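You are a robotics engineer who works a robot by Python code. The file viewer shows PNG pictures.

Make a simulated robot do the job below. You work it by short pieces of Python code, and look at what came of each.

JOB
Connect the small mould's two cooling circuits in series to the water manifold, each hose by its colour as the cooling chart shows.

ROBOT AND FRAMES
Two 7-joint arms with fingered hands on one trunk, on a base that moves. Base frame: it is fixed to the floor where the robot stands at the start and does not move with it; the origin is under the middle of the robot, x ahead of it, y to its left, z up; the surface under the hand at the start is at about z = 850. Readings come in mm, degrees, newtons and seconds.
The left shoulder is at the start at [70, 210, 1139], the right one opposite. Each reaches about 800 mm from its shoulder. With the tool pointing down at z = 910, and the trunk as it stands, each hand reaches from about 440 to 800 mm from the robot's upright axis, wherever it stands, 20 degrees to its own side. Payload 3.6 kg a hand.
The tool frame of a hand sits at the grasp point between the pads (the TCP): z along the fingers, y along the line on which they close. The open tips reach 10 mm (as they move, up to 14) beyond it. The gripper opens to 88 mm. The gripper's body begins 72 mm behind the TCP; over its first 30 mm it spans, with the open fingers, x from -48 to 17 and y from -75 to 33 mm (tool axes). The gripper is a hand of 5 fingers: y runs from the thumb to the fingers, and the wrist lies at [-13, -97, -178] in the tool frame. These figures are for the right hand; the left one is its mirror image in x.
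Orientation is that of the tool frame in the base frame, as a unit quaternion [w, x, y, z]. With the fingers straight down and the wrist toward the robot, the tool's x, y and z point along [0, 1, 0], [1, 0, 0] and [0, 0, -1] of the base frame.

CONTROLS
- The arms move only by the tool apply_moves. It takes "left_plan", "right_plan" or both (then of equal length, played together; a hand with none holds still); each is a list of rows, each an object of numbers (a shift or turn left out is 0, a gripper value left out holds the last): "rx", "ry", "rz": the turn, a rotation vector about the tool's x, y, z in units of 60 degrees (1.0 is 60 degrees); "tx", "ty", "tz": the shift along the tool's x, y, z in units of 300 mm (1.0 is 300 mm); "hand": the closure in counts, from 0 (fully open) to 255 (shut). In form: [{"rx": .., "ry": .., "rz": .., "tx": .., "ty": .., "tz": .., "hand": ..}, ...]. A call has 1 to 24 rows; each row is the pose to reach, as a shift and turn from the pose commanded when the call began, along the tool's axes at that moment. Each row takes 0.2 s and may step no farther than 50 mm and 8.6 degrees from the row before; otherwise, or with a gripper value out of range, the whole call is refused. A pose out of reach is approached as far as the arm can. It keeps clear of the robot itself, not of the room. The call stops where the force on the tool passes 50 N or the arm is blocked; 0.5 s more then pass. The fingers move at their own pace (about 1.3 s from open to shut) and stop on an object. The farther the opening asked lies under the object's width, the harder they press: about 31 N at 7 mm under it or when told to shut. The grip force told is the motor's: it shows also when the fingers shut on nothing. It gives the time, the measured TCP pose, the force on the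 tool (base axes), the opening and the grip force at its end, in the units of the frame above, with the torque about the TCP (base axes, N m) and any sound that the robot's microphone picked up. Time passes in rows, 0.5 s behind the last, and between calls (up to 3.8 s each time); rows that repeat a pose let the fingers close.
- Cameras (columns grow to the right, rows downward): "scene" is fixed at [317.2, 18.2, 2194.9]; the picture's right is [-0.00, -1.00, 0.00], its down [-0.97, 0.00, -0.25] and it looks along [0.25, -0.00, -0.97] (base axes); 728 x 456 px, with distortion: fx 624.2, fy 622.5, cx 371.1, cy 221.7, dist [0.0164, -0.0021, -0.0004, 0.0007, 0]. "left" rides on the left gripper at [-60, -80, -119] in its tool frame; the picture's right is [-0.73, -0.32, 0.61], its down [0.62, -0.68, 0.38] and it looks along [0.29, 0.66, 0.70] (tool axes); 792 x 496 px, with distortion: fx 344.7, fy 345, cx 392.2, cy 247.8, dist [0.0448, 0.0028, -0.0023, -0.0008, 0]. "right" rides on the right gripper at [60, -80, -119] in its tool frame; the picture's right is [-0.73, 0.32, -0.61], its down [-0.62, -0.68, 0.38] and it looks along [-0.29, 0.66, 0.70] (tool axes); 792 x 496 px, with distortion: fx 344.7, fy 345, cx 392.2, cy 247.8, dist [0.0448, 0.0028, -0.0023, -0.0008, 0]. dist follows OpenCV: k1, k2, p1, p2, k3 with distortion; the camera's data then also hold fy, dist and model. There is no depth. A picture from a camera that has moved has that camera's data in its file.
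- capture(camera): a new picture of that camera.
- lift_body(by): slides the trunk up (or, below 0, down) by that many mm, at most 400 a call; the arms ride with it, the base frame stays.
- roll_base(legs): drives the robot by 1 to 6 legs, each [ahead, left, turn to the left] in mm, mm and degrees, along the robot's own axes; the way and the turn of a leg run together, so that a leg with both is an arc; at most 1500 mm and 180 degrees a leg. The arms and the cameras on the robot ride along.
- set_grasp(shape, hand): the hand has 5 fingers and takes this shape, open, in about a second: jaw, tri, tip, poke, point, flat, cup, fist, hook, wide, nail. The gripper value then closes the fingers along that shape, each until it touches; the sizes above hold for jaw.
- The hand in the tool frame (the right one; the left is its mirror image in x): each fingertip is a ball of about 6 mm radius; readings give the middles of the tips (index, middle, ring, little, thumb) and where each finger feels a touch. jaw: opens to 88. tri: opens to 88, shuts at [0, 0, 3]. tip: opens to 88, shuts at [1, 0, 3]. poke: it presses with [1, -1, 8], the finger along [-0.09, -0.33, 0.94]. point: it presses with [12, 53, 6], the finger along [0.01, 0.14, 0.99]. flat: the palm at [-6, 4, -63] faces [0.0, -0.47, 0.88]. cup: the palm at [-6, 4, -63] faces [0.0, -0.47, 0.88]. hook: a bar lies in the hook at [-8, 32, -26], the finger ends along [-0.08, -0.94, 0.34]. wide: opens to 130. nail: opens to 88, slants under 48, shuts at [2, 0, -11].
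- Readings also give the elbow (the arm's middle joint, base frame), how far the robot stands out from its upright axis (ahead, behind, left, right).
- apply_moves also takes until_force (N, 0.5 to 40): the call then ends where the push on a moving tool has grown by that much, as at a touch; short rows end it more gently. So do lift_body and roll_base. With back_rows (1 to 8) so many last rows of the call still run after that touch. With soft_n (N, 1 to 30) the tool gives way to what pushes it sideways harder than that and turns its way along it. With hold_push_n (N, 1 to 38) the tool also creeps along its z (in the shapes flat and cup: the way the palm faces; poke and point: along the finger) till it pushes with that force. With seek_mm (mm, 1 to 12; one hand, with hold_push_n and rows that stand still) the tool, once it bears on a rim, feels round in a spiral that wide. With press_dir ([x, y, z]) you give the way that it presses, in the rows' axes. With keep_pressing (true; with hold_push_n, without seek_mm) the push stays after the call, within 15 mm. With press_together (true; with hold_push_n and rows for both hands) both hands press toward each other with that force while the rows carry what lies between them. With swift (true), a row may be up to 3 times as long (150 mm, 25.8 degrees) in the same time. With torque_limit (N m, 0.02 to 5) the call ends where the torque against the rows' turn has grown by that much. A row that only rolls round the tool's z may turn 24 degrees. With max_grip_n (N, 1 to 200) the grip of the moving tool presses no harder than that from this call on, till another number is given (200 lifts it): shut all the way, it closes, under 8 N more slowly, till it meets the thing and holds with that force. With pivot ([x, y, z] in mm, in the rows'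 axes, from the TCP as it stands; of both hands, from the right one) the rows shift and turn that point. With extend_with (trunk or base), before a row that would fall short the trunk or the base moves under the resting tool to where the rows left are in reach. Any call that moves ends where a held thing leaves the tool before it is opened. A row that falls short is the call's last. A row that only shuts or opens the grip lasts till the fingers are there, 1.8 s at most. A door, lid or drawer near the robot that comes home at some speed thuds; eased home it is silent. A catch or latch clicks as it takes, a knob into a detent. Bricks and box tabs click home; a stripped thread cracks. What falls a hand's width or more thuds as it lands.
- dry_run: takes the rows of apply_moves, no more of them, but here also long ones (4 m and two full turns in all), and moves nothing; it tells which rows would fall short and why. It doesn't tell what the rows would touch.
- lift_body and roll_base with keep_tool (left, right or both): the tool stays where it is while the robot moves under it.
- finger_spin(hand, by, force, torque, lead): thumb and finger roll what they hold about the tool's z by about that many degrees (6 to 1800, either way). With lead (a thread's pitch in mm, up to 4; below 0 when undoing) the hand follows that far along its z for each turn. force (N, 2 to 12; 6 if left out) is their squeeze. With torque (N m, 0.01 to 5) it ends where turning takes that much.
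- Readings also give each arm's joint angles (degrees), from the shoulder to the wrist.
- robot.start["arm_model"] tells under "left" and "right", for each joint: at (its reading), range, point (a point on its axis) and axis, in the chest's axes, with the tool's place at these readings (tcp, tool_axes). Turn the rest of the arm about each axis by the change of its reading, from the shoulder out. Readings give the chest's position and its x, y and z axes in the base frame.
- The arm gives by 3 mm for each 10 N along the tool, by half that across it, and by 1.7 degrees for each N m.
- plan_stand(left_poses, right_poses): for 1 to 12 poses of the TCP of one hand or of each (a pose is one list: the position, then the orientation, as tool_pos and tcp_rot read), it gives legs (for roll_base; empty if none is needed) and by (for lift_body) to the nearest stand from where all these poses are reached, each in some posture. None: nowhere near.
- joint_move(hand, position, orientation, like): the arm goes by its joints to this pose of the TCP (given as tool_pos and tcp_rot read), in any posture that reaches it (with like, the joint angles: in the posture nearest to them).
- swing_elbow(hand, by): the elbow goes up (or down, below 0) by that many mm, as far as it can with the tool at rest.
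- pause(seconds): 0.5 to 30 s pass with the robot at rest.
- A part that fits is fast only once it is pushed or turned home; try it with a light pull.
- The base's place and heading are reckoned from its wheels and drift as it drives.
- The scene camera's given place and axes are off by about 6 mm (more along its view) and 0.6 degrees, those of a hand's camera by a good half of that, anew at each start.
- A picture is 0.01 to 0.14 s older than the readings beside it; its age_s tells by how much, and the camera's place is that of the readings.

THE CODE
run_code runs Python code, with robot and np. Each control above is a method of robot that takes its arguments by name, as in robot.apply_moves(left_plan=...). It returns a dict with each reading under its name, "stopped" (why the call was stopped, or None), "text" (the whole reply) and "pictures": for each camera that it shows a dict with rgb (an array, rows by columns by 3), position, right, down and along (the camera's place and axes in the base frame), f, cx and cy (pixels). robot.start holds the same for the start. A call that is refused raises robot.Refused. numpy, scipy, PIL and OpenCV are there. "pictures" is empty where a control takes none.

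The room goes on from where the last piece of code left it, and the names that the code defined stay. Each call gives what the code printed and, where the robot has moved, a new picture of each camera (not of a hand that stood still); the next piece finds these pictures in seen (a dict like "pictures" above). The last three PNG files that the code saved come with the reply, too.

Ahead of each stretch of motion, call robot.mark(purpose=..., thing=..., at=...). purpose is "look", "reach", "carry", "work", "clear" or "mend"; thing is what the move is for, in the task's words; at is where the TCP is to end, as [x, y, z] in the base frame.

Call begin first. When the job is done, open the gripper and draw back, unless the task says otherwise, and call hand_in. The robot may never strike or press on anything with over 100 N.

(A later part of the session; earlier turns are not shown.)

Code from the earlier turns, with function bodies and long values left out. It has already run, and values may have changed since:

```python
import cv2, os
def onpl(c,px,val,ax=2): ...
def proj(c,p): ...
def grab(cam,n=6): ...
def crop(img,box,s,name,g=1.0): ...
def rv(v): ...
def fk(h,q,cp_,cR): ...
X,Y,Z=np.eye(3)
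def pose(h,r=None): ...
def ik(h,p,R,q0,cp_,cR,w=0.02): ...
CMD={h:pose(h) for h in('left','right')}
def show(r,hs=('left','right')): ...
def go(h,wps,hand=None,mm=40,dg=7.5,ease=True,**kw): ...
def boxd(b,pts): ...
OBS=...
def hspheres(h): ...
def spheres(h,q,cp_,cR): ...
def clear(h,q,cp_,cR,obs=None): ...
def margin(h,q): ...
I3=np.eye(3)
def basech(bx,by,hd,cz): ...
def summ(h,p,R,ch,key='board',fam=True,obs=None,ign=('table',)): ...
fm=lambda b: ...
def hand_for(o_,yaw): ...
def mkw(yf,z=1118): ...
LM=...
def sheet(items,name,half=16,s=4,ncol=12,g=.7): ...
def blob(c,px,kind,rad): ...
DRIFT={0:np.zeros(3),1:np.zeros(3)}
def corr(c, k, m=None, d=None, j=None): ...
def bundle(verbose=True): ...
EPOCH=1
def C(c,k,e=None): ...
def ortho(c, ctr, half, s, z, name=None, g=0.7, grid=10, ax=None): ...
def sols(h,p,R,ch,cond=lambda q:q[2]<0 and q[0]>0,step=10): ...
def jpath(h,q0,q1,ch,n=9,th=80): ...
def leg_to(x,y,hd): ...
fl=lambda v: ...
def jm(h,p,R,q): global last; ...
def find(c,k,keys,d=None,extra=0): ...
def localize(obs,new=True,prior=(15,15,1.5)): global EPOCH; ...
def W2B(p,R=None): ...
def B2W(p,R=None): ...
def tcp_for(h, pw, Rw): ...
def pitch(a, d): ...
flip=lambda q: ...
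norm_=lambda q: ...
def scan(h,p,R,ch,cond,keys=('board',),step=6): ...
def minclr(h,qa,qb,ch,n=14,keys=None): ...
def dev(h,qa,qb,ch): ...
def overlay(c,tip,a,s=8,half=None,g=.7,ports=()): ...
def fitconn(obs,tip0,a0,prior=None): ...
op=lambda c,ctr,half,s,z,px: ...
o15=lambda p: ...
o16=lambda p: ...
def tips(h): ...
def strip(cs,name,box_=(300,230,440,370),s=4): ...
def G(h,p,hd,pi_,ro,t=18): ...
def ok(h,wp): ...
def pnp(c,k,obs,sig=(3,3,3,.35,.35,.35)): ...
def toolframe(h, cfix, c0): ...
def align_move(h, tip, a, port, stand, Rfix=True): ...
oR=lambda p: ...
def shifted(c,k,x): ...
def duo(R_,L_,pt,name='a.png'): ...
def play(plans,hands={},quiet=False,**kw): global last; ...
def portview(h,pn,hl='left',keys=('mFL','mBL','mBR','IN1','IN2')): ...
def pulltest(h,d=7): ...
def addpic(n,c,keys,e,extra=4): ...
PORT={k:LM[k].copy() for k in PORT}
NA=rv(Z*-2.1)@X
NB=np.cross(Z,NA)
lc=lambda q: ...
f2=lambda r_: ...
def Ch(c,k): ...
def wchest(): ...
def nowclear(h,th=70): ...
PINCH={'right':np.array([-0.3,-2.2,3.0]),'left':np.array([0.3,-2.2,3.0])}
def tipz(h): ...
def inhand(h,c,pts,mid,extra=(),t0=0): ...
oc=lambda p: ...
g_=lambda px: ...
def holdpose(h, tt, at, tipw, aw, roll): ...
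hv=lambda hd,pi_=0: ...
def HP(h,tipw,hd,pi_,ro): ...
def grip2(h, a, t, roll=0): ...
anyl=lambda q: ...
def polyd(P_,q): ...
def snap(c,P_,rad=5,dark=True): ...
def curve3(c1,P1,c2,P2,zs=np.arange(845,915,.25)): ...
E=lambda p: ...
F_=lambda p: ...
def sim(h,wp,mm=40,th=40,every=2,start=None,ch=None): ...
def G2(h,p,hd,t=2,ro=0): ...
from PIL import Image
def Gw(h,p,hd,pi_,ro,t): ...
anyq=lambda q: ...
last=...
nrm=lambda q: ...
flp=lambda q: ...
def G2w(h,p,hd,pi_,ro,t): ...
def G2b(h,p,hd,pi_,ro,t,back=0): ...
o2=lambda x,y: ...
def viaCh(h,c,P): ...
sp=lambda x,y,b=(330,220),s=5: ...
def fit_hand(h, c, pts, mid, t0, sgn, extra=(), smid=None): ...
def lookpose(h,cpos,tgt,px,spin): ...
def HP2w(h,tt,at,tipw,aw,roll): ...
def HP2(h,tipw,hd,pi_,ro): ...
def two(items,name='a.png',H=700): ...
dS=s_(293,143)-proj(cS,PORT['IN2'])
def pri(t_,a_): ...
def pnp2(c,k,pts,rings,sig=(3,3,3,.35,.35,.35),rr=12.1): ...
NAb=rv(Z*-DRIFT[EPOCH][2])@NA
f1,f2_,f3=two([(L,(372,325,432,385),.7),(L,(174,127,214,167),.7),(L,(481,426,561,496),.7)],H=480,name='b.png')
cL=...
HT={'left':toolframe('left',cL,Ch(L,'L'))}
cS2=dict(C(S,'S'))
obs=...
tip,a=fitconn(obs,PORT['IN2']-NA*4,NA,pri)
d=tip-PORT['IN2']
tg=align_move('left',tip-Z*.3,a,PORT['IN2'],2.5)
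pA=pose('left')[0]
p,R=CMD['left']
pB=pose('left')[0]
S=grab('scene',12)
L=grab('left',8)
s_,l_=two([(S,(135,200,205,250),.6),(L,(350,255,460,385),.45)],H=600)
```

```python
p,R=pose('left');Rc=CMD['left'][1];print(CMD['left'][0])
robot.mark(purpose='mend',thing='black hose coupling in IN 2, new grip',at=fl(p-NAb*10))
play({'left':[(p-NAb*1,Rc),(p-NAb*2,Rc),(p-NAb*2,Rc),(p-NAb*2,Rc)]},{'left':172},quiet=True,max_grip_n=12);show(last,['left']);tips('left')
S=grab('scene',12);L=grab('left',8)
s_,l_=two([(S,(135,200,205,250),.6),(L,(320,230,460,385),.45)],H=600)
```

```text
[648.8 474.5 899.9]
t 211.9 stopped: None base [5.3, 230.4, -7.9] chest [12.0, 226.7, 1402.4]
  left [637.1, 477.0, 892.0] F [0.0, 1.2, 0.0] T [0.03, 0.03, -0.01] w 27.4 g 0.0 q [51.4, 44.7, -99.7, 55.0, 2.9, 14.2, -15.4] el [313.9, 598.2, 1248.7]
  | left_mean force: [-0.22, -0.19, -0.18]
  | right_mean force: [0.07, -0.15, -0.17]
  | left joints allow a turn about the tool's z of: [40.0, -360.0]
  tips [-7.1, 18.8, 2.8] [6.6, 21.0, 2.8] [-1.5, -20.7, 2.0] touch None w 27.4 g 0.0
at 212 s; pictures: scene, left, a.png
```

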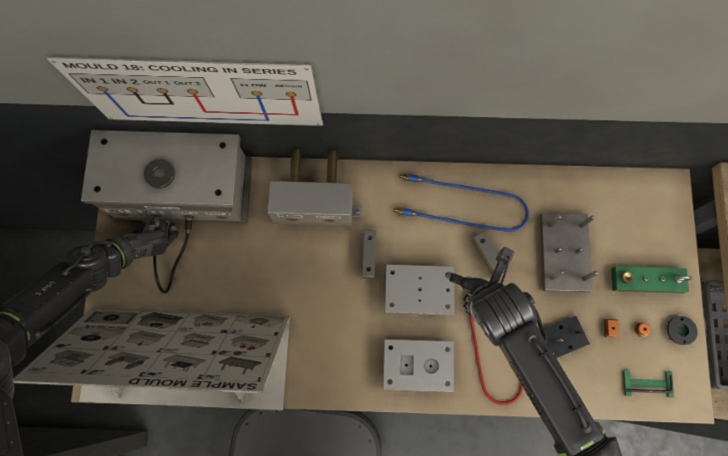

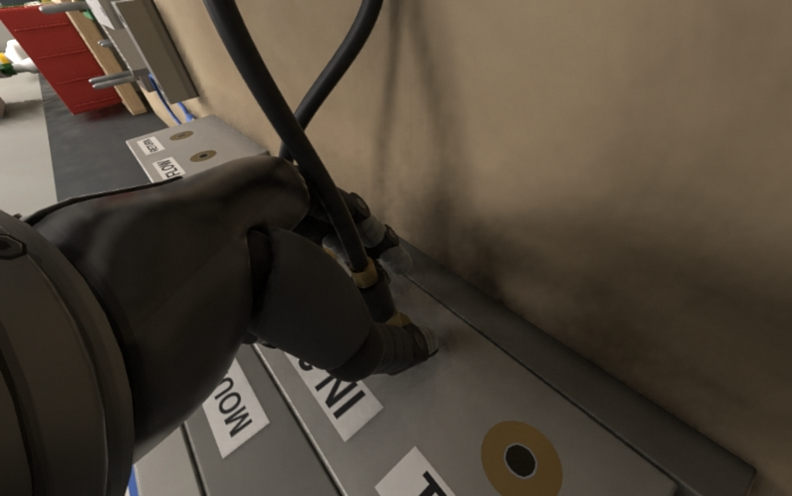

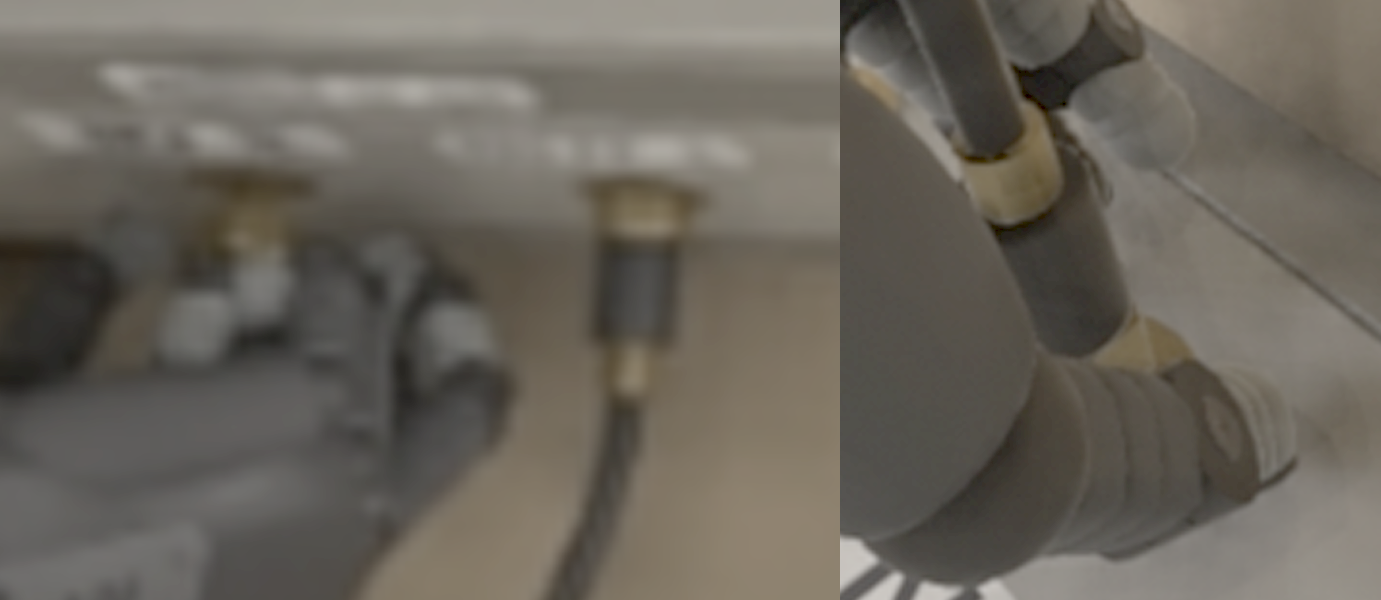

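```python
def portcam(c,k,keys,sig=(5,4,4,.35,.35,.35),win=14):
    # dark centre of each open port, found near its predicted place
    c0=C(c,k);pts=[];g=c['rgb'].astype(float).mean(2)
    for n in keys:
        d=(LM[n]-c0['position'])@c0['along'];px=proj(c0,LM[n]);r=12*c0['f']/d;w=int(r+win*.6)
        x0,y0=max(0,int(px[0]-w)),max(0,int(px[1]-w));sub=g[y0:int(px[1]+w+1),x0:int(px[0]+w+1)]
        if sub.size<20: continue
        rgb=c['rgb'][y0:y0+sub.shape[0],x0:x0+sub.shape[1]].astype(float);br=((rgb[...,0]-rgb[...,2])/(rgb[...,0]+rgb[...,2]+8)>.2)&(sub>35)
        nl,lab,st,cen=cv2.connectedComponentsWithStats(br.astype(np.uint8))
        if nl<2: continue
        j=1+np.argmax(st[1:,4]);ys,xs=np.nonzero(lab==j);hull=np.zeros(sub.shape,np.uint8);cv2.fillConvexPoly(hull,cv2.convexHull(np.c_[xs,ys]),1)
        hull=cv2.erode(hull,np.ones((3,3),np.uint8))>0
        if hull.sum()<8: continue
        b=np.median(sub[lab==j]);wt=np.clip(b*.85-sub,0,None)*hull
        if wt.sum()<=0: continue
        yy,xx=np.mgrid[:sub.shape[0],:sub.shape[1]];p=np.array([(wt*xx).sum(),(wt*yy).sum()])/wt.sum()+[x0,y0];pts.append((n,p))
    print([(n,p.round(1).tolist()) for n,p in pts]);return pnp2(c,k,pts,[],sig=sig)
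cL=portcam(L,'L',('IN1','FLOW','RET'))
HT={'left':toolframe('left',cL,Ch(L,'L'))}
def depthfit(c,port,s,px):
    ds=np.linspace(0,16,161);e=[np.linalg.norm(proj(c,port+NA*(d-s))-px) for d in ds];i=int(np.argmin(e));return ds[i],round(e[i],1)
print(depthfit(cL,PORT['IN2'],50,l_(1002,143)),depthfit(cS2,PORT['IN2'],18,s_(247,225)),depthfit(cS2,PORT['OUT1'],18,s_(643,213)))
Image.fromarray(overlay(cL,PORT['IN2']+NA*9,NA,ports=[PORT['IN2']],g=.45,half=58)).save('a.png')
P=HT['left'][0]+HT['left'][1]@PINCH['left']-PORT['IN2'];print('pinch rel port',P@NA,P@NB,P[2], 'axis in tool',(HT['left'][1].T@NA).round(3).tolist())
```

```text
[('IN1', [520.0, 460.2]), ('FLOW', [203.0, 155.3])]
L shift [-2.82, -0.16, -1.59, -0.09, 0.04, -0.03] res [ 0. -0. -0.  0.]
(np.float64(8.0), np.float64(10.4)) (np.float64(10.200000000000001), np.float64(0.1)) (np.float64(14.600000000000001), np.float64(0.1))
pinch rel port -13.753527801163273 0.47022609902321616 -7.723327532100939 axis in tool [0.572, -0.134, 0.809]
at 212 s; pictures: a.png
```

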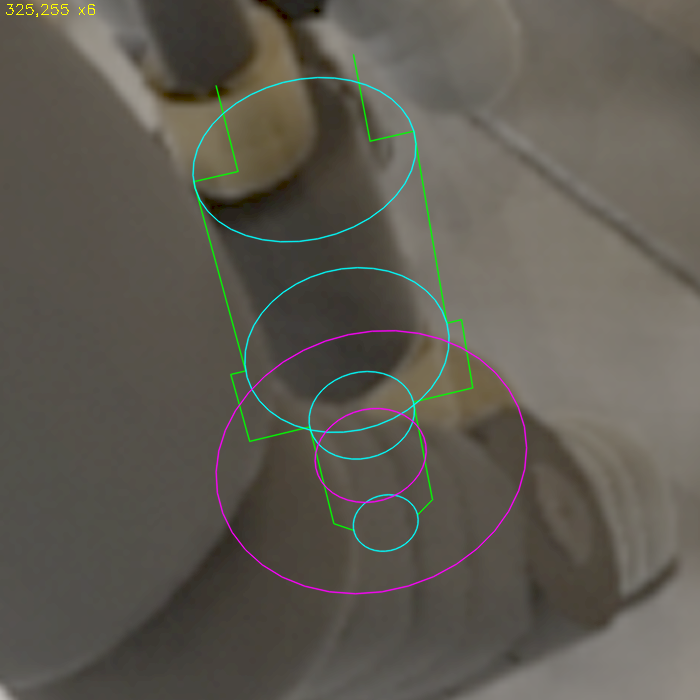

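```python
def hand_to(h,pw_pinch,Rw):
    # commanded pose that brings the pinch point to a world place, by the hand camera's own fix (HT)
    Rz=rv(Z*DRIFT[EPOCH][2]);p,R=pose(h);D=Rw@HT[h][1].T;dp=(np.array(pw_pinch)-Rw@PINCH[h])-HT[h][0]
    return p+Rz.T@dp,Rz.T@D@Rz@R
Rw=grip2('left',NA,43,14)
tg=hand_to('left',PORT['IN2']-NA*40.5+Z*3.5,Rw)
sim('left',[tg,(tg[0]+NAb*15,tg[1])],th=50,mm=10,every=1)
p,R=CMD['left']
if ok('left',[tg]):
    robot.mark(purpose='mend',thing='black hose coupling in IN 2, new grip',at=fl(tg[0]))
    go('left',[tg],mm=8,dg=4,quiet=True);show(last,['left']);tips('left')
    L=grab('left',6);cL=portcam(L,'L',('IN1','FLOW','RET'));HT={'left':toolframe('left',cL,Ch(L,'L'))}
    P=HT['left'][0]+HT['left'][1]@PINCH['left']-PORT['IN2'];print('pinch rel port',P@NA,P@NB,P[2])
    Image.fromarray(overlay(cL,PORT['IN2']+NA*10,NA,ports=[PORT['IN2']],g=.45,half=70)).save('a.png')
```

```text
[  53.   45. -102.   56.    4.   13.  -13.] 0 {'mould': (22, 'hand'), 'board': (42, 'fore')}
[  55.   47. -104.   60.    6.   11.   -8.] 0 {'mould': (27, 'hand'), 'board': (48, 'fore')}
[  57.   48. -107.   64.    7.    9.   -5.] 0 {'mould': (32, 'hand')}
[  59.   49. -110.   66.    9.    8.   -1.] 0 {'mould': (35, 'hand')}
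[  60.   47. -111.   63.    9.    9.   -0.] 0 {'mould': (26, 'hand')}
[  60.   47. -112.   62.    9.   10.    0.] 0 {'mould': (22, 'hand')}
t 213.4 stopped: None base [5.3, 230.4, -7.9] chest [11.6, 226.9, 1402.4]
  left [610.6, 478.2, 903.5] F [0.6, -0.4, -0.3] T [-0.04, -0.01, -0.01] w 29.4 g 0.1 q [57.7, 50.0, -108.4, 66.7, 8.2, 8.0, -1.8] el [315.7, 618.1, 1280.2]
  | left joints allow a turn about the tool's z of: [30.0, -130.0]
  tips [-6.3, 20.1, 3.2] [6.6, 21.0, 2.8] [0.6, -21.5, 2.4] touch None w 29.4 g 0.1
[('IN1', [481.2, 482.5]), ('FLOW', [233.6, 118.2]), ('RET', [213.6, 87.4])]
L shift [-3.39, -0.69, -1.56, -0.16, 0.05, -0.08] res [-0.   0.   1.9 -0.6 -1.6  0.5]
pinch rel port -41.086427780265275 0.7357504657137375 3.1112882676264917
at 213 s; pictures: scene, left, a.png
```

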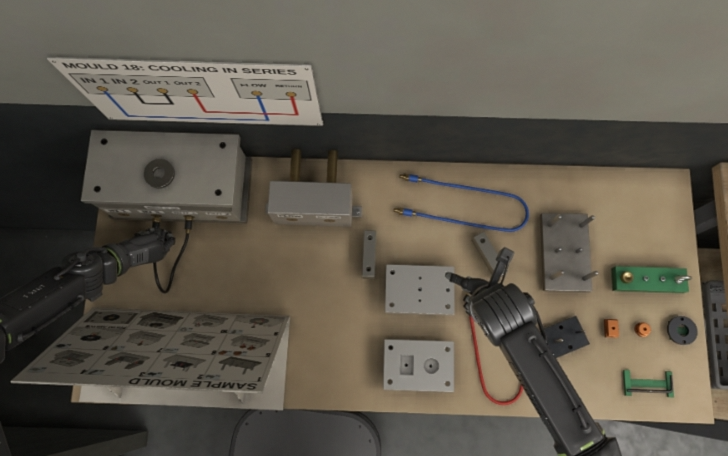

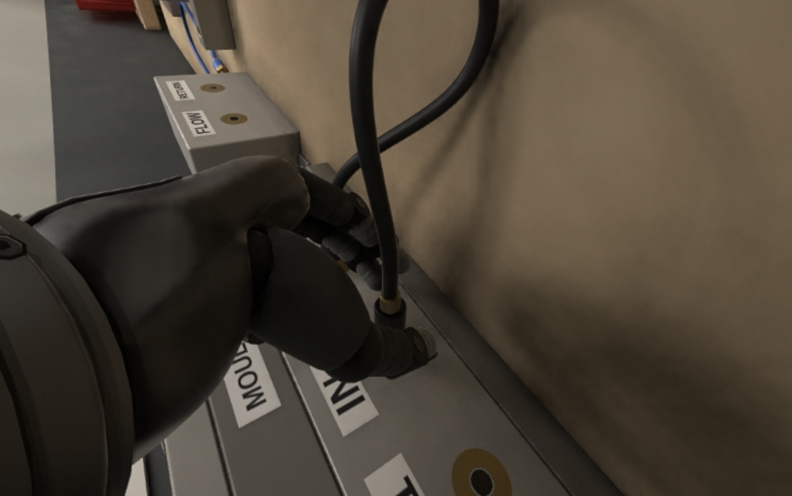

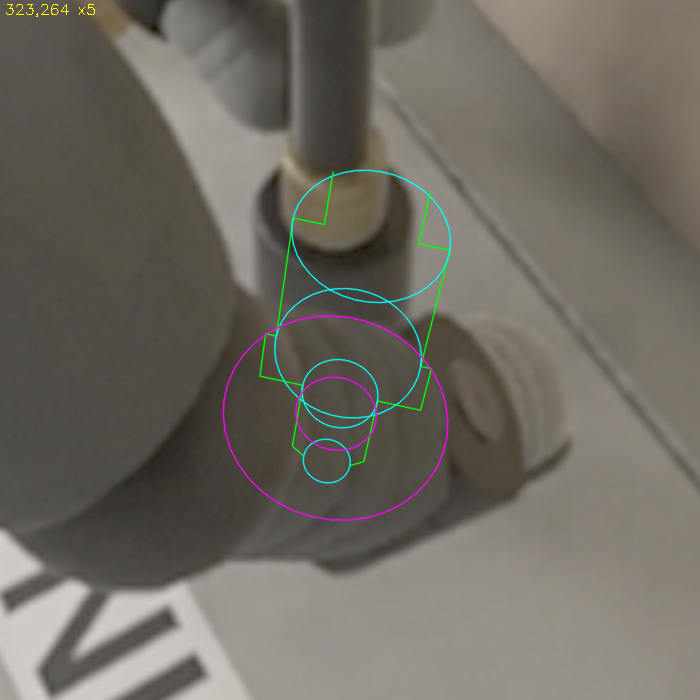

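```python
p,R=CMD['left'];p=p+Z*.6
play({'left':[(p,R)]*3},{'left':255},quiet=True,max_grip_n=16);tips('left');print(last['left_contact_force'])
L=grab('left',4);strip([L],'a.png',(330,220,480,370),5)
```

```text
tips [-7.1, 3.9, 4.0] [7.4, 12.5, 2.1] [0.2, -7.3, 3.3] touch [[-2.1, 3.7, 3.5], [7.3, 9.8, 8.3], None, None, [1.1, -2.9, 1.4]] w 1.9 g 11.1
[-0.5, 0.1, -0.4]
at 216 s; pictures: scene, left, a.png
```

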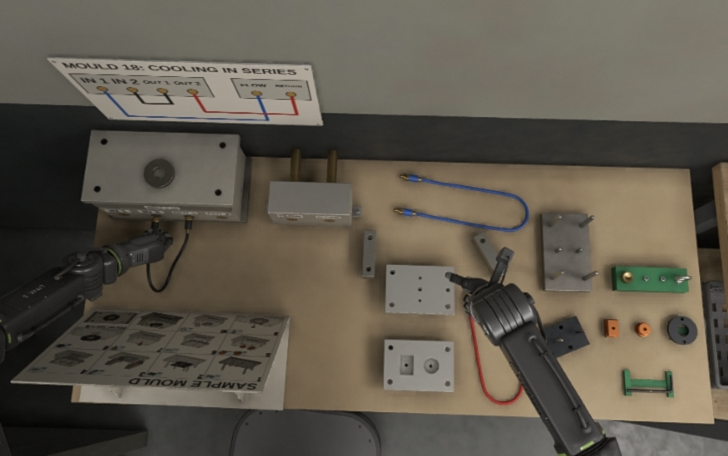

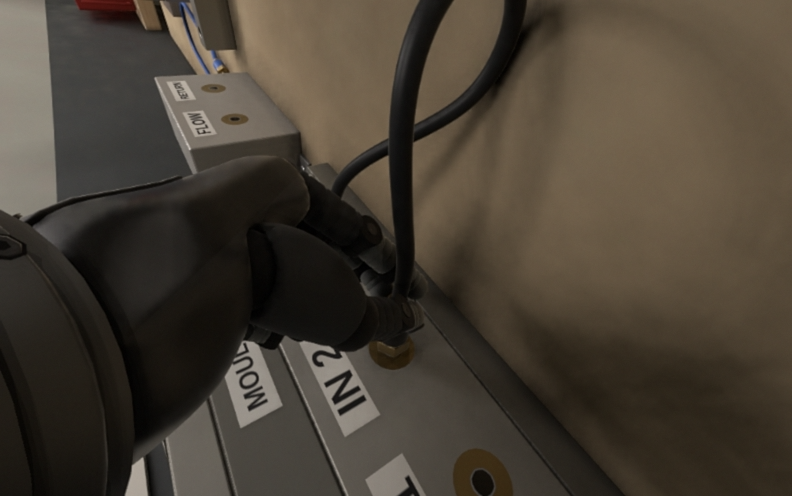

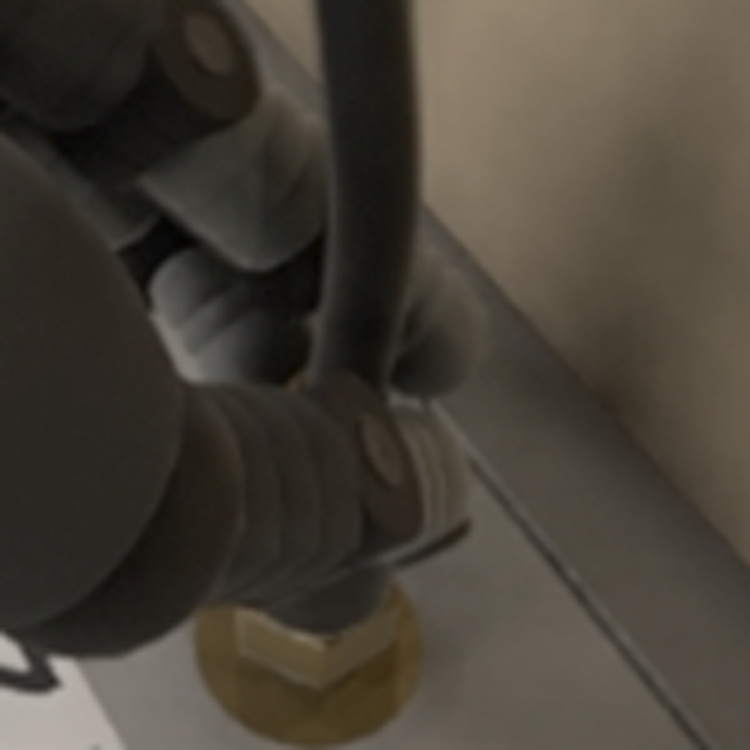

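```python
p,R=CMD['left'];pB=pose('left')[0]
robot.mark(purpose='work',thing='black hose coupling into IN 2',at=fl(p+NAb*8))
play({'left':[(p+NAb*1.5*k-Z*min(k,3)*.8,R) for k in range(1,14)]},quiet=True,until_force=25,max_grip_n=20);show(last,['left']);tips('left');print('advanced',(pose('left')[0]-pB)@NAb)
S=grab('scene',12);L=grab('left',8)
s_,l_=two([(S,(135,200,205,250),.6),(L,(330,240,460,385),.45)],H=600)
```

```text
t 219.0 stopped: None base [5.2, 230.4, -7.9] chest [7.3, 228.0, 1402.7]
  left [620.4, 479.8, 901.5] F [-21.0, 2.7, -0.5] T [0.0, -0.02, -0.09] w 0.0 g 20.0 q [59.0, 46.9, -110.9, 61.5, 8.4, 10.8, 0.4] el [321.7, 606.6, 1274.9]
  | left_touch: [[-4.0, 0.2, 1.1], [6.8, 10.2, 5.5], -, -, [0.2, -1.2, 3.6]]
  | left joints allow a turn about the tool's z of: [30.0, -150.0]
  | heard: snap
  tips [-8.4, 1.3, 3.5] [8.8, 13.3, 2.9] [-1.3, -5.2, 3.3] touch [[-4.0, 0.2, 1.1], [6.8, 10.2, 5.5], None, None, [0.2, -1.2, 3.6]] w 0.0 g 20.0
advanced 10.448277968139243
at 219 s; pictures: scene, left, a.png
```

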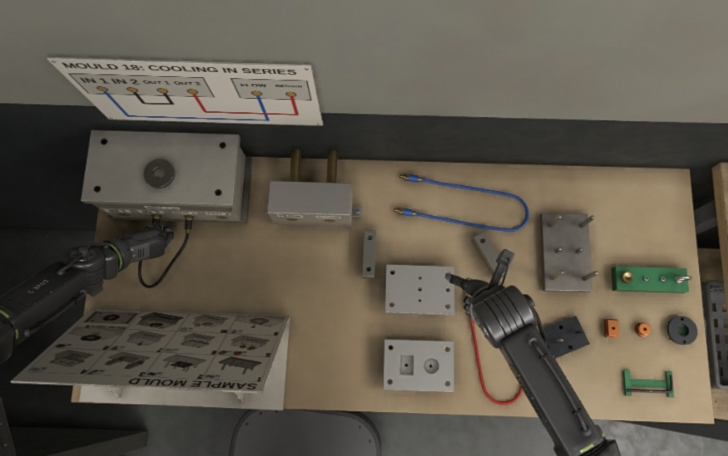

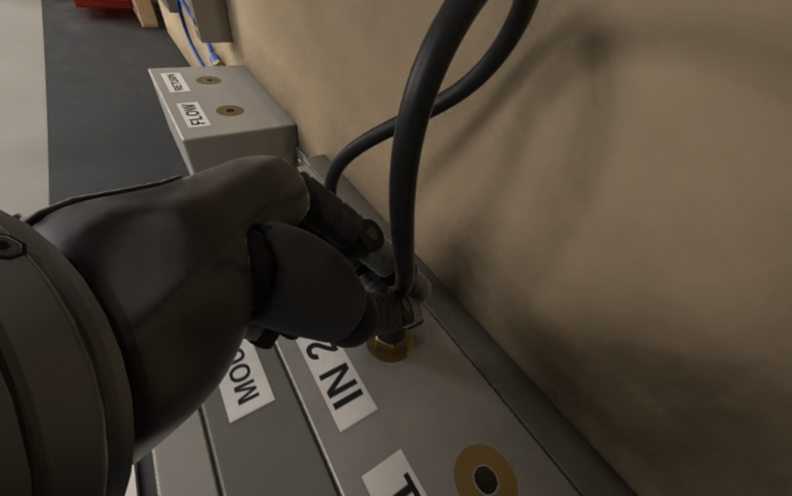

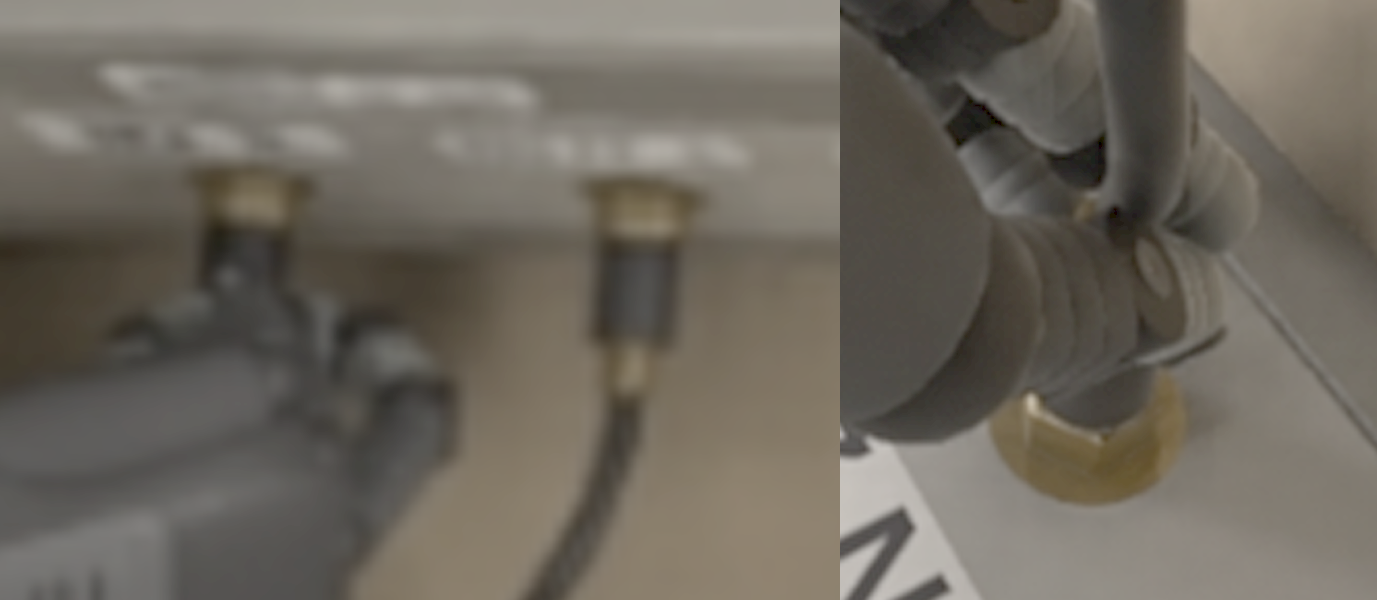

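```python
p,R=CMD['left']
robot.mark(purpose='work',thing='black hose coupling in IN 2, light pull',at=fl(p-NAb*17))
play({'left':[(p-NAb*d,R) for d in(4,8,11,13,15,17,17,17)]},quiet=True)
print(last['left_mean force'],pose('left')[0],last['stopped']);tips('left')
S=grab('scene',8);s_,=two([(S,(135,200,205,250),.6)],H=500)
```

```text
[4.34, 0.06, 0.42] [614.1 479.4 900.9] None
  tips [-6.6, 2.1, 2.2] [7.1, 13.3, 2.3] [2.3, -5.6, 2.2] touch [None, [9.4, 11.7, 9.6], None, None, [2.8, -2.1, 1.6]] w 0.0 g 19.6
at 221 s; pictures: scene, right, left, a.png
```

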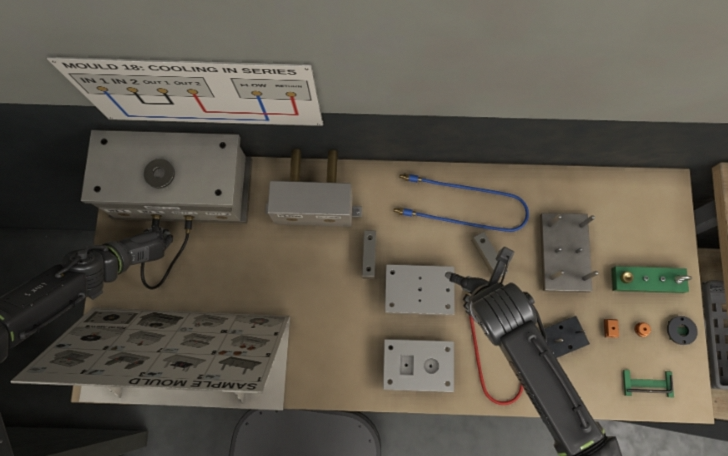

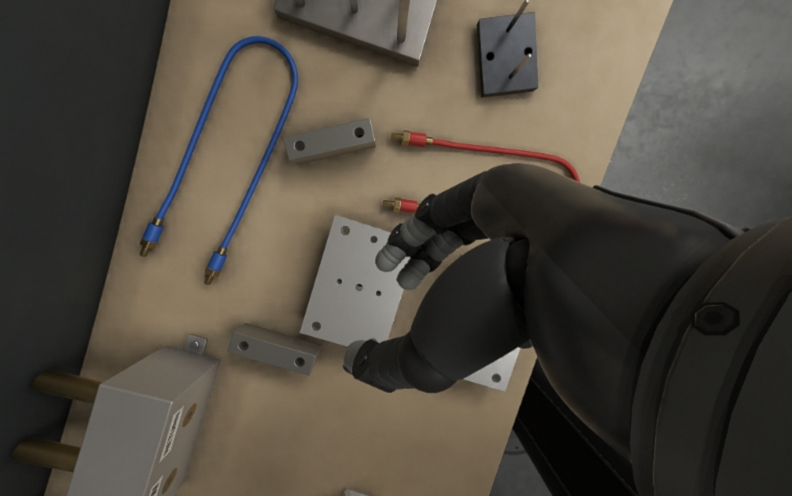

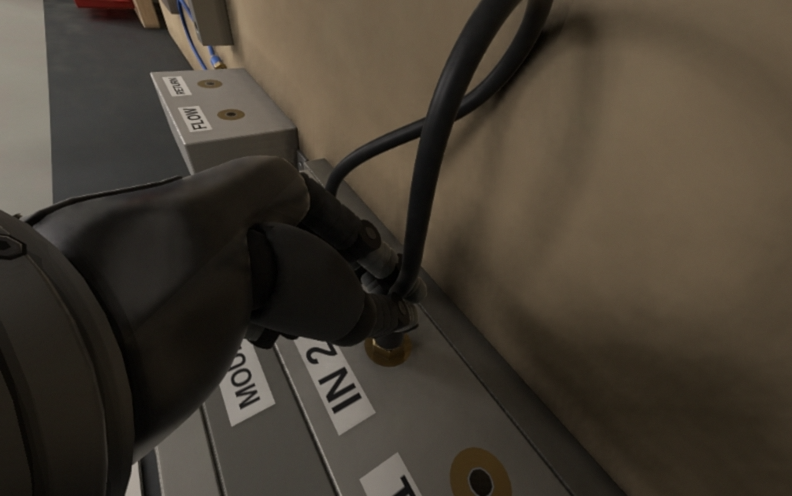

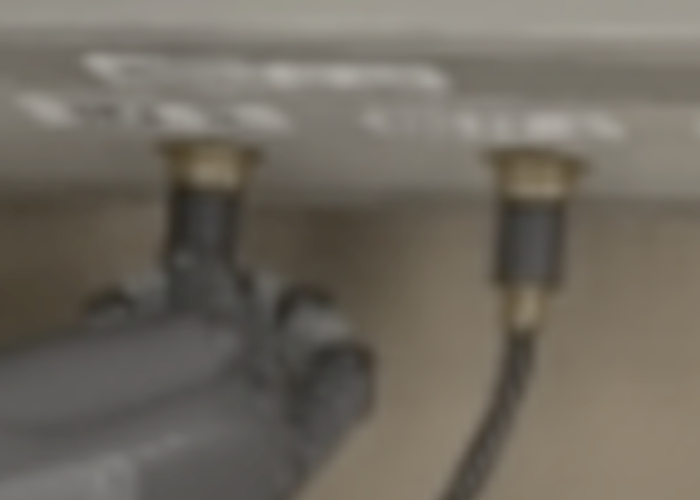

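```python
p,R=CMD['left'];p1=p+NAb*3
robot.mark(purpose='clear',thing='black hose',at=fl(p1+[-15,0,110]))
play({'left':[(p1,R)]*3},{'left':160},quiet=True,max_grip_n=12);tips('left')
wp=[(p1+[-6,0,35],R),(p1+[-25,-10,120],R)]
sim('left',wp,th=40)
if ok('left',wp): go('left',wp,mm=25,quiet=True);show(last,['left'])
```

```text
tips [-7.3, 22.9, 2.8] [7.3, 22.6, 3.1] [-0.5, -24.5, 2.7] touch None w 33.4 g 0.0
[  62.   50. -112.   69.    8.    7.    1.] 0 {'mould': (34, 'hand')}
[  78.   57. -125.   85.   10.    1.    4.] 0 {}
[  92.   59. -137.   95.   13.   -3.    5.] 0 {}
t 223.9 stopped: None base [5.3, 230.4, -7.9] chest [11.5, 227.2, 1401.8]
  left [590.1, 469.2, 1020.3] F [-0.4, 1.4, -0.4] T [0.0, 0.02, -0.02] w 33.7 g 0.1 q [91.4, 60.3, -136.1, 95.5, 10.0, -2.4, 7.1] el [311.4, 658.8, 1384.4]
  | left joints allow a turn about the tool's z of: [0.0, -10.0]
at 224 s; pictures: scene, left
```

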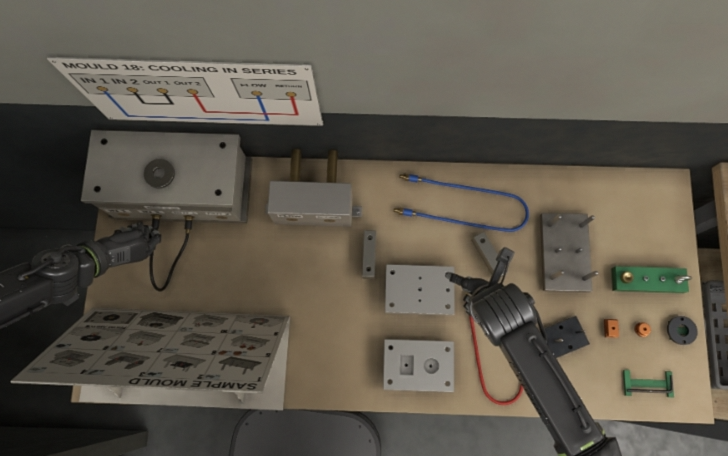

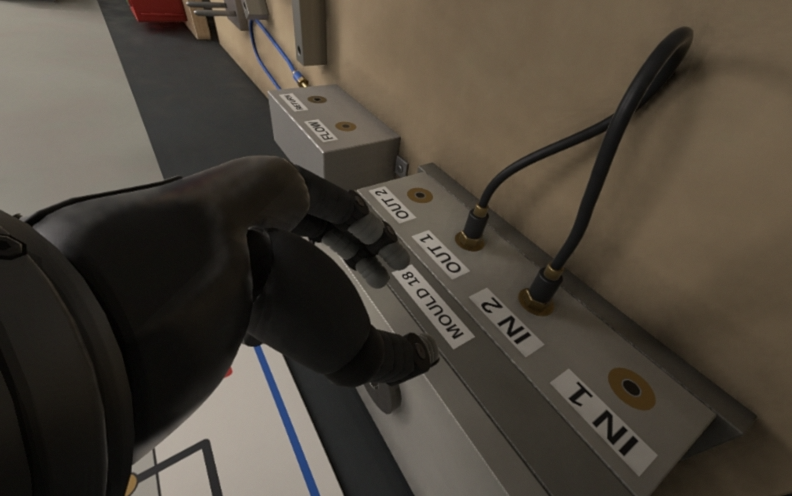

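```python
print(OBS['panel'],OBS['board'],OBS['wall'])
rn=lambda q:q[2]<0 and q[0]>0
for b in [(9.5,230,20,1400),(9.5,250,30,1400),(9.5,250,30,1330),(9.5,250,40,1400),(9.5,250,40,1330),(9.5,230,55,1400),(9.5,230,55,1330)]:
    ch=basech(*b);print(b)
    for ro in(20,40,55,70):
        r=scan('right',*Gw('right',PORT['IN1']-NA*20,-2.1,0,ro,14),ch,rn,('board',),6);print('   plug',ro,f2(r),r and {k:v for k,v in r[4].items() if v[0]<50})
```

```text
(array([-230., 1062., 1000.]), array([ 376.,  300., 1000.]), array([[1., 0., 0.],
       [0., 1., 0.],
       [0., 0., 1.]])) (array([383.8, 407.6, 982.6]), array([  3., 211., 150.]), array([[-0.9, -0. , -0.5],
       [ 0. , -1. ,  0. ],
       [-0.5,  0. ,  0.9]])) (array([ 910.,    0., 1200.]), array([ 100., 2000., 1200.]), array([[ 1.,  0.,  0.],
       [-0.,  1.,  0.],
       [ 0.,  0.,  1.]]))
(9.5, 230, 20, 1400)
   plug 20 --- None
   plug 40 --- None
   plug 55 --- None
   plug 70 --- None
(9.5, 250, 30, 1400)
   plug 20 --- None
   plug 40 --- None
   plug 55 --- None
   plug 70 --- None
(9.5, 250, 30, 1330)
   plug 20 --- None
   plug 40 --- None
   plug 55 m19 c75 [70, -2, -126, 21, -62, 39, -26] {'mould': (14, 'cam'), 'table': (24, 'hand')}
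   plug 70 m26 c86 [70, 8, -121, 36, -60, 21, -29] {'mould': (-7, 'cam'), 'table': (12, 'hand')}
(9.5, 250, 40, 1400)
   plug 20 --- None
   plug 40 --- None
   plug 55 m16 c94 [55, 8, -75, 18, 71, -40, 152] {'mould': (14, 'cam'), 'table': (24, 'hand')}
   plug 70 m28 c117 [60, 15, -118, 30, 134, -16, 135] {'mould': (-7, 'cam'), 'table': (12, 'hand')}
(9.5, 250, 40, 1330)
   plug 20 --- None
   plug 40 m27 c104 [73, 11, -116, 34, -86, 54, -10] {'mould': (15, 'hand'), 'table': (36, 'hand')}
   plug 55 m28 c115 [75, 21, -119, 51, -88, 35, -1] {'mould': (14, 'cam'), 'table': (24, 'hand')}
   plug 70 m30 c111 [71, 28, -117, 57, -91, 17, 1] {'mould': (-7, 'cam'), 'table': (12, 'hand')}
(9.5, 230, 55, 1400)
   plug 20 --- None
   plug 40 m34 c134 [63, 26, -108, 36, -93, 47, -5] {'mould': (15, 'hand'), 'table': (36, 'hand')}
   plug 55 m40 c129 [47, 36, -74, 50, -118, 41, -4] {'mould': (14, 'cam'), 'table': (24, 'hand')}
   plug 70 m34 c123 [59, 39, -113, 52, -95, 9, 5] {'mould': (-7, 'cam'), 'table': (12, 'hand')}
(9.5, 230, 55, 1330)
   plug 20 m11 c96 [74, 13, -136, 21, -66, 70, -15] {'mould': (15, 'hand')}
   plug 40 m30 c131 [76, 36, -117, 57, -93, 51, 5] {'mould': (15, 'hand'), 'table': (36, 'hand')}
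   plug 55 m36 c128 [71, 45, -111, 67, -104, 36, 13] {'mould': (14, 'cam'), 'table': (24, 'hand')}
   plug 70 m32 c123 [70, 49, -115, 71, -116, 16, 27] {'mould': (-7, 'cam'), 'table': (12, 'hand')}
at 224 s; pictures: none, as the robot has not moved
```

```python
S=grab('scene',6);Rr=grab('right',3)
crop(S['rgb'],(0,330,420,456),3,'s.png',.55)
crop(Rr['rgb'],(440,280,792,496),3,'r.png',.45)
cS=C(S,'S')
for z in(0,150,300):
    print(z,[onpl(cS,p,z).round(0).tolist() for p in[(147,428),(147,445),(40,425),(233,445),(250,418),(280,410),(350,415),(372,430),(380,450)]])
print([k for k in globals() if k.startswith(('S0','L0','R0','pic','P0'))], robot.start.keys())
```

```text
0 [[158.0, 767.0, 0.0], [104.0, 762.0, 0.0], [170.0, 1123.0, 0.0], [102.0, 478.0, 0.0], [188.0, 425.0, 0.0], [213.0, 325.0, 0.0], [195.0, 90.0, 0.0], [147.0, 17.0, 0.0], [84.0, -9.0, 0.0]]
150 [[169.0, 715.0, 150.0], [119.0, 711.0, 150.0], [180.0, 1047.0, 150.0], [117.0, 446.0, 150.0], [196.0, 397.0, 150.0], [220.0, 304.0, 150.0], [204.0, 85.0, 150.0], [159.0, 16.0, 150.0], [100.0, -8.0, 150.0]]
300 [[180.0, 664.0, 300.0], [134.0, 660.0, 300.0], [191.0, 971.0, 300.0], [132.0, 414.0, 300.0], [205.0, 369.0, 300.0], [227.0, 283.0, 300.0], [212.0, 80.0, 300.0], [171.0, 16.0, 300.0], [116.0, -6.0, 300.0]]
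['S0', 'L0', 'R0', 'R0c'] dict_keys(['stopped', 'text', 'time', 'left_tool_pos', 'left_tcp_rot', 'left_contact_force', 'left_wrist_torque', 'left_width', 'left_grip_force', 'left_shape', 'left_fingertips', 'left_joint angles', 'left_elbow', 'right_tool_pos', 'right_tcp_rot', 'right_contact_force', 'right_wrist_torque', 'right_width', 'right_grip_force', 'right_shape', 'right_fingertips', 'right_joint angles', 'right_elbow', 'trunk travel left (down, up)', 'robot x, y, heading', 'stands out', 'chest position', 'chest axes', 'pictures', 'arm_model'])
at 224 s; pictures: s.png, r.png
```

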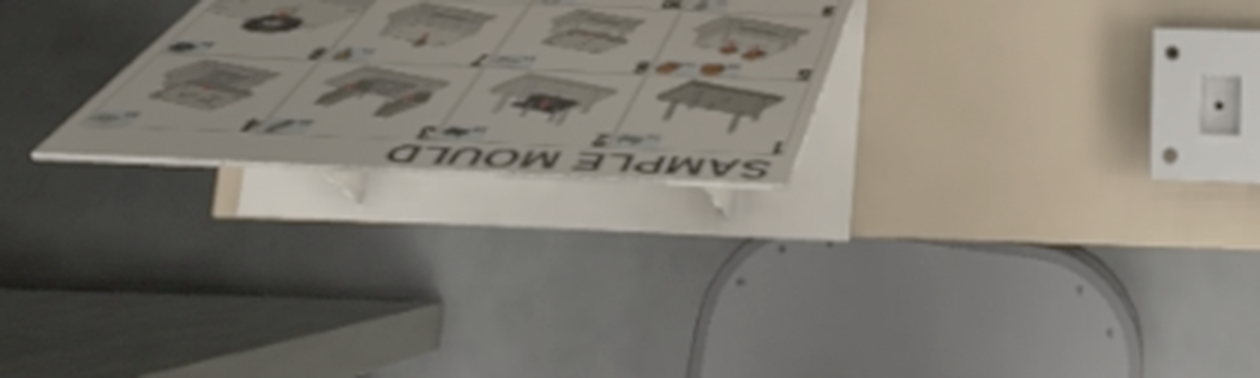

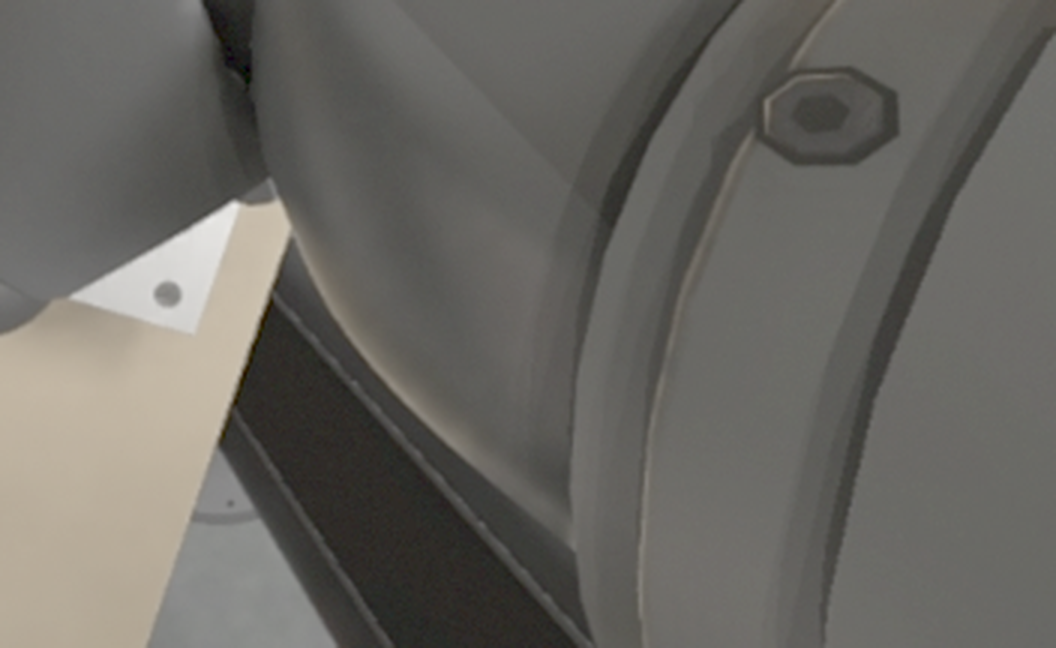

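```python
rN=lambda q:q[2]<0 and q[0]>0 and q[5]<0
rF=lambda q:q[2]<0 and q[0]>0 and q[5]>0
for by in(260,300,340):
  for hd in(25,35,45):
    for cz in(1310,1370):
      ch=basech(9.5,by,hd,cz)
      r1=scan('right',*Gw('right',(674,-65,857),83,0,0,7),ch,rN,('board',),10)
      r2=scan('right',*Gw('right',PORT['IN1']-NA*20,-2.1,0,35,12),ch,rn,('board',),10)
      r3=scan('right',*Gw('right',PORT['IN1']-NA*20,-2.1,0,45,12),ch,rn,('board',),10)
      print((by,hd,cz),'pick',f2(r1),'| 35',f2(r2),'| 45',f2(r3))
```

```text
(260, 25, 1310) pick m59 c194 [45, 73, -88, 67, 56, -14, 62] | 35 --- | 45 ---
(260, 25, 1370) pick m49 c205 [14, 54, -30, 51, 61, -23, 21] | 35 --- | 45 ---
(260, 35, 1310) pick m64 c175 [2, 83, -51, 70, 43, -9, 79] | 35 --- | 45 m30 c90 [75, 10, -116, 38, -83, 51, -14]
(260, 35, 1370) pick m54 c206 [8, 71, -55, 56, 62, -5, 54] | 35 --- | 45 ---
(260, 45, 1310) pick m20 c157 [55, 91, -127, 71, -66, -12, -152] | 35 m21 c107 [78, 22, -116, 48, -89, 60, -5] | 45 m29 c113 [79, 29, -118, 58, -90, 48, 0]
(260, 45, 1370) pick m37 c193 [21, 78, -99, 56, -79, -15, -135] | 35 m24 c118 [67, 13, -113, 26, -86, 56, -16] | 45 m35 c134 [67, 23, -107, 43, -94, 46, -8]
(300, 25, 1310) pick m50 c174 [50, 73, -97, 60, 87, -8, 33] | 35 --- | 45 m20 c74 [75, -3, -126, 26, -68, 50, -25]
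(300, 25, 1370) pick m40 c171 [14, 52, -24, 42, 77, -24, -2] | 35 --- | 45 ---
(300, 35, 1310) pick m43 c157 [9, 83, -63, 63, 121, -2, 4] | 35 m21 c96 [77, 12, -117, 42, -87, 60, -11] | 45 m28 c105 [79, 19, -119, 53, -87, 48, -6]
(300, 35, 1370) pick m43 c184 [34, 71, -102, 46, -121, -10, -103] | 35 --- | 45 m34 c117 [67, 13, -109, 36, -91, 47, -16]
(300, 45, 1310) pick m10 c102 [149, 137, -134, 62, 63, -40, -5] | 35 m24 c116 [81, 31, -119, 61, -92, 57, 0] | 45 m30 c110 [75, 39, -108, 68, -101, 51, 3]
(300, 45, 1370) pick m43 c171 [13, 76, -96, 45, -101, -19, -109] | 35 m27 c137 [72, 24, -120, 47, -88, 52, -6] | 45 m37 c135 [68, 32, -110, 56, -98, 44, -2]
(340, 25, 1310) pick m40 c147 [38, 72, -81, 52, 124, -12, -9] | 35 m21 c81 [76, 1, -118, 32, -84, 60, -20] | 45 m27 c94 [78, 9, -120, 46, -82, 48, -15]
(340, 25, 1370) pick m24 c133 [21, 50, -21, 26, 94, -27, -29] | 35 --- | 45 m18 c81 [61, 0, -87, 20, 74, -52, 149]
(340, 35, 1310) pick m27 c136 [47, 82, -114, 54, -137, -12, -88] | 35 m24 c110 [81, 21, -121, 56, -89, 57, -6] | 45 m30 c104 [76, 29, -111, 64, -98, 51, -3]
(340, 35, 1370) pick m29 c147 [34, 66, -114, 31, -128, -21, -85] | 35 m26 c133 [72, 14, -121, 40, -86, 52, -12] | 45 m35 c135 [69, 22, -112, 50, -95, 44, -9]
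(340, 45, 1310) pick m16 c123 [40, 84, -131, 51, -101, -26, -103] | 35 m25 c121 [83, 38, -122, 70, -95, 55, 3] | 45 m31 c113 [75, 46, -109, 76, -104, 50, 4]
(340, 45, 1370) pick m24 c129 [16, 67, -119, 26, -101, -31, -89] | 35 m27 c137 [70, 34, -112, 59, -100, 54, -1] | 45 m35 c135 [69, 40, -112, 65, -102, 42, 1]
at 224 s; pictures: none, as the robot has not moved
```

```python
BASE1=(9.5,315,32,1345);ch=basech(*BASE1)
r2=scan('right',*Gw('right',PORT['IN1']-NA*20,-2.1,0,35,12),ch,rF,('board',),5);print(f2(r2))
CR,rR,_=spheres('right',r2[3],*ch)
def looksearch(h,tgt,cs,pxs,ch,other,q0,cond,OB,mmin=20):
    res=[]
    for cpos in cs:
      cpos=np.array(cpos,float)
      for px in pxs:
        for spin in range(0,360,15):
            p,R=lookpose(h,cpos,tgt,px,spin);s=hspheres(h);Cc=np.vstack([p+s[:,:3]@R.T,p+np.array([[0,25,0],[0,-25,0]])@R.T]);rr=np.r_[s[:,3],10,10]
            m=min((boxd(b,Cc)-rr).min() for b in OB.values())
            mo=(np.linalg.norm(Cc[:,None]-other[0][None],axis=2)-rr[:,None]-other[1][None]).min()
            if m<mmin or mo<35: continue
            for q in sols(h,p,R,ch,cond,15):
                Cr,rr2,_=spheres(h,q,*ch);ml=(np.linalg.norm(Cr[:,None]-other[0][None],axis=2)-rr2[:,None]-other[1][None]).min();cl=clear(h,q,*ch);mc=min(v[0] for v in cl.values())
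                if margin(h,q)>12 and mc>mmin and ml>35 and cl['panel'][0]>70: res.append((round(np.abs(q-q0).max()),round(m),mc,round(ml),cl['panel'][0],tuple(cpos.astype(int).tolist()),px,spin,q.round(0),p,R))
    res.sort(key=lambda r:r[0]);return res
ql=np.array(last['left_joint angles']);qk,e=ik('left',*B2W(*pose('left')),ql,*ch);print('keep_tool',qk.round(0),e,clear('left',qk,*ch),fk('left',qk,*ch)[0][3])
OB2=dict(OBS);OB2['hoseK']=(np.array([560,440,895.]),np.array([95,50,50.]),I3);OB2['conn']=(np.array([590,545,899.]),np.array([70,25,25.]),I3)
res=looksearch('left',PORT['IN1']-NA*12,[(x,y,z) for x in(520,570) for y in(700,750) for z in(960,1010)],[(600,300),(560,130),(480,420),(650,200)],ch,(CR,rR),qk,lambda q:q[2]<0 and q[0]>0,OB2)
print(len(res));sn=set()
for r in res:
    if r[5] in sn: continue
    sn.add(r[5]);print(r[:10])
```

```text
m24 c100 [72, 4, -121, 28, -80, 57, -20]
keep_tool [  95.  -15. -144.   57.   14.   16.   35.] 0.029820005296581523 {'mould': (70, 'hand'), 'mani': (214, 'hand'), 'table': (178, 'hand'), 'wall': (225, 'hand'), 'board': (99, 'cam'), 'panel': (124, 'upper'), 'pins': (773, 'hand'), 'green': (909, 'hand')} [ 257.5  601.3 1348.3]
0
at 224 s; pictures: none, as the robot has not moved
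```

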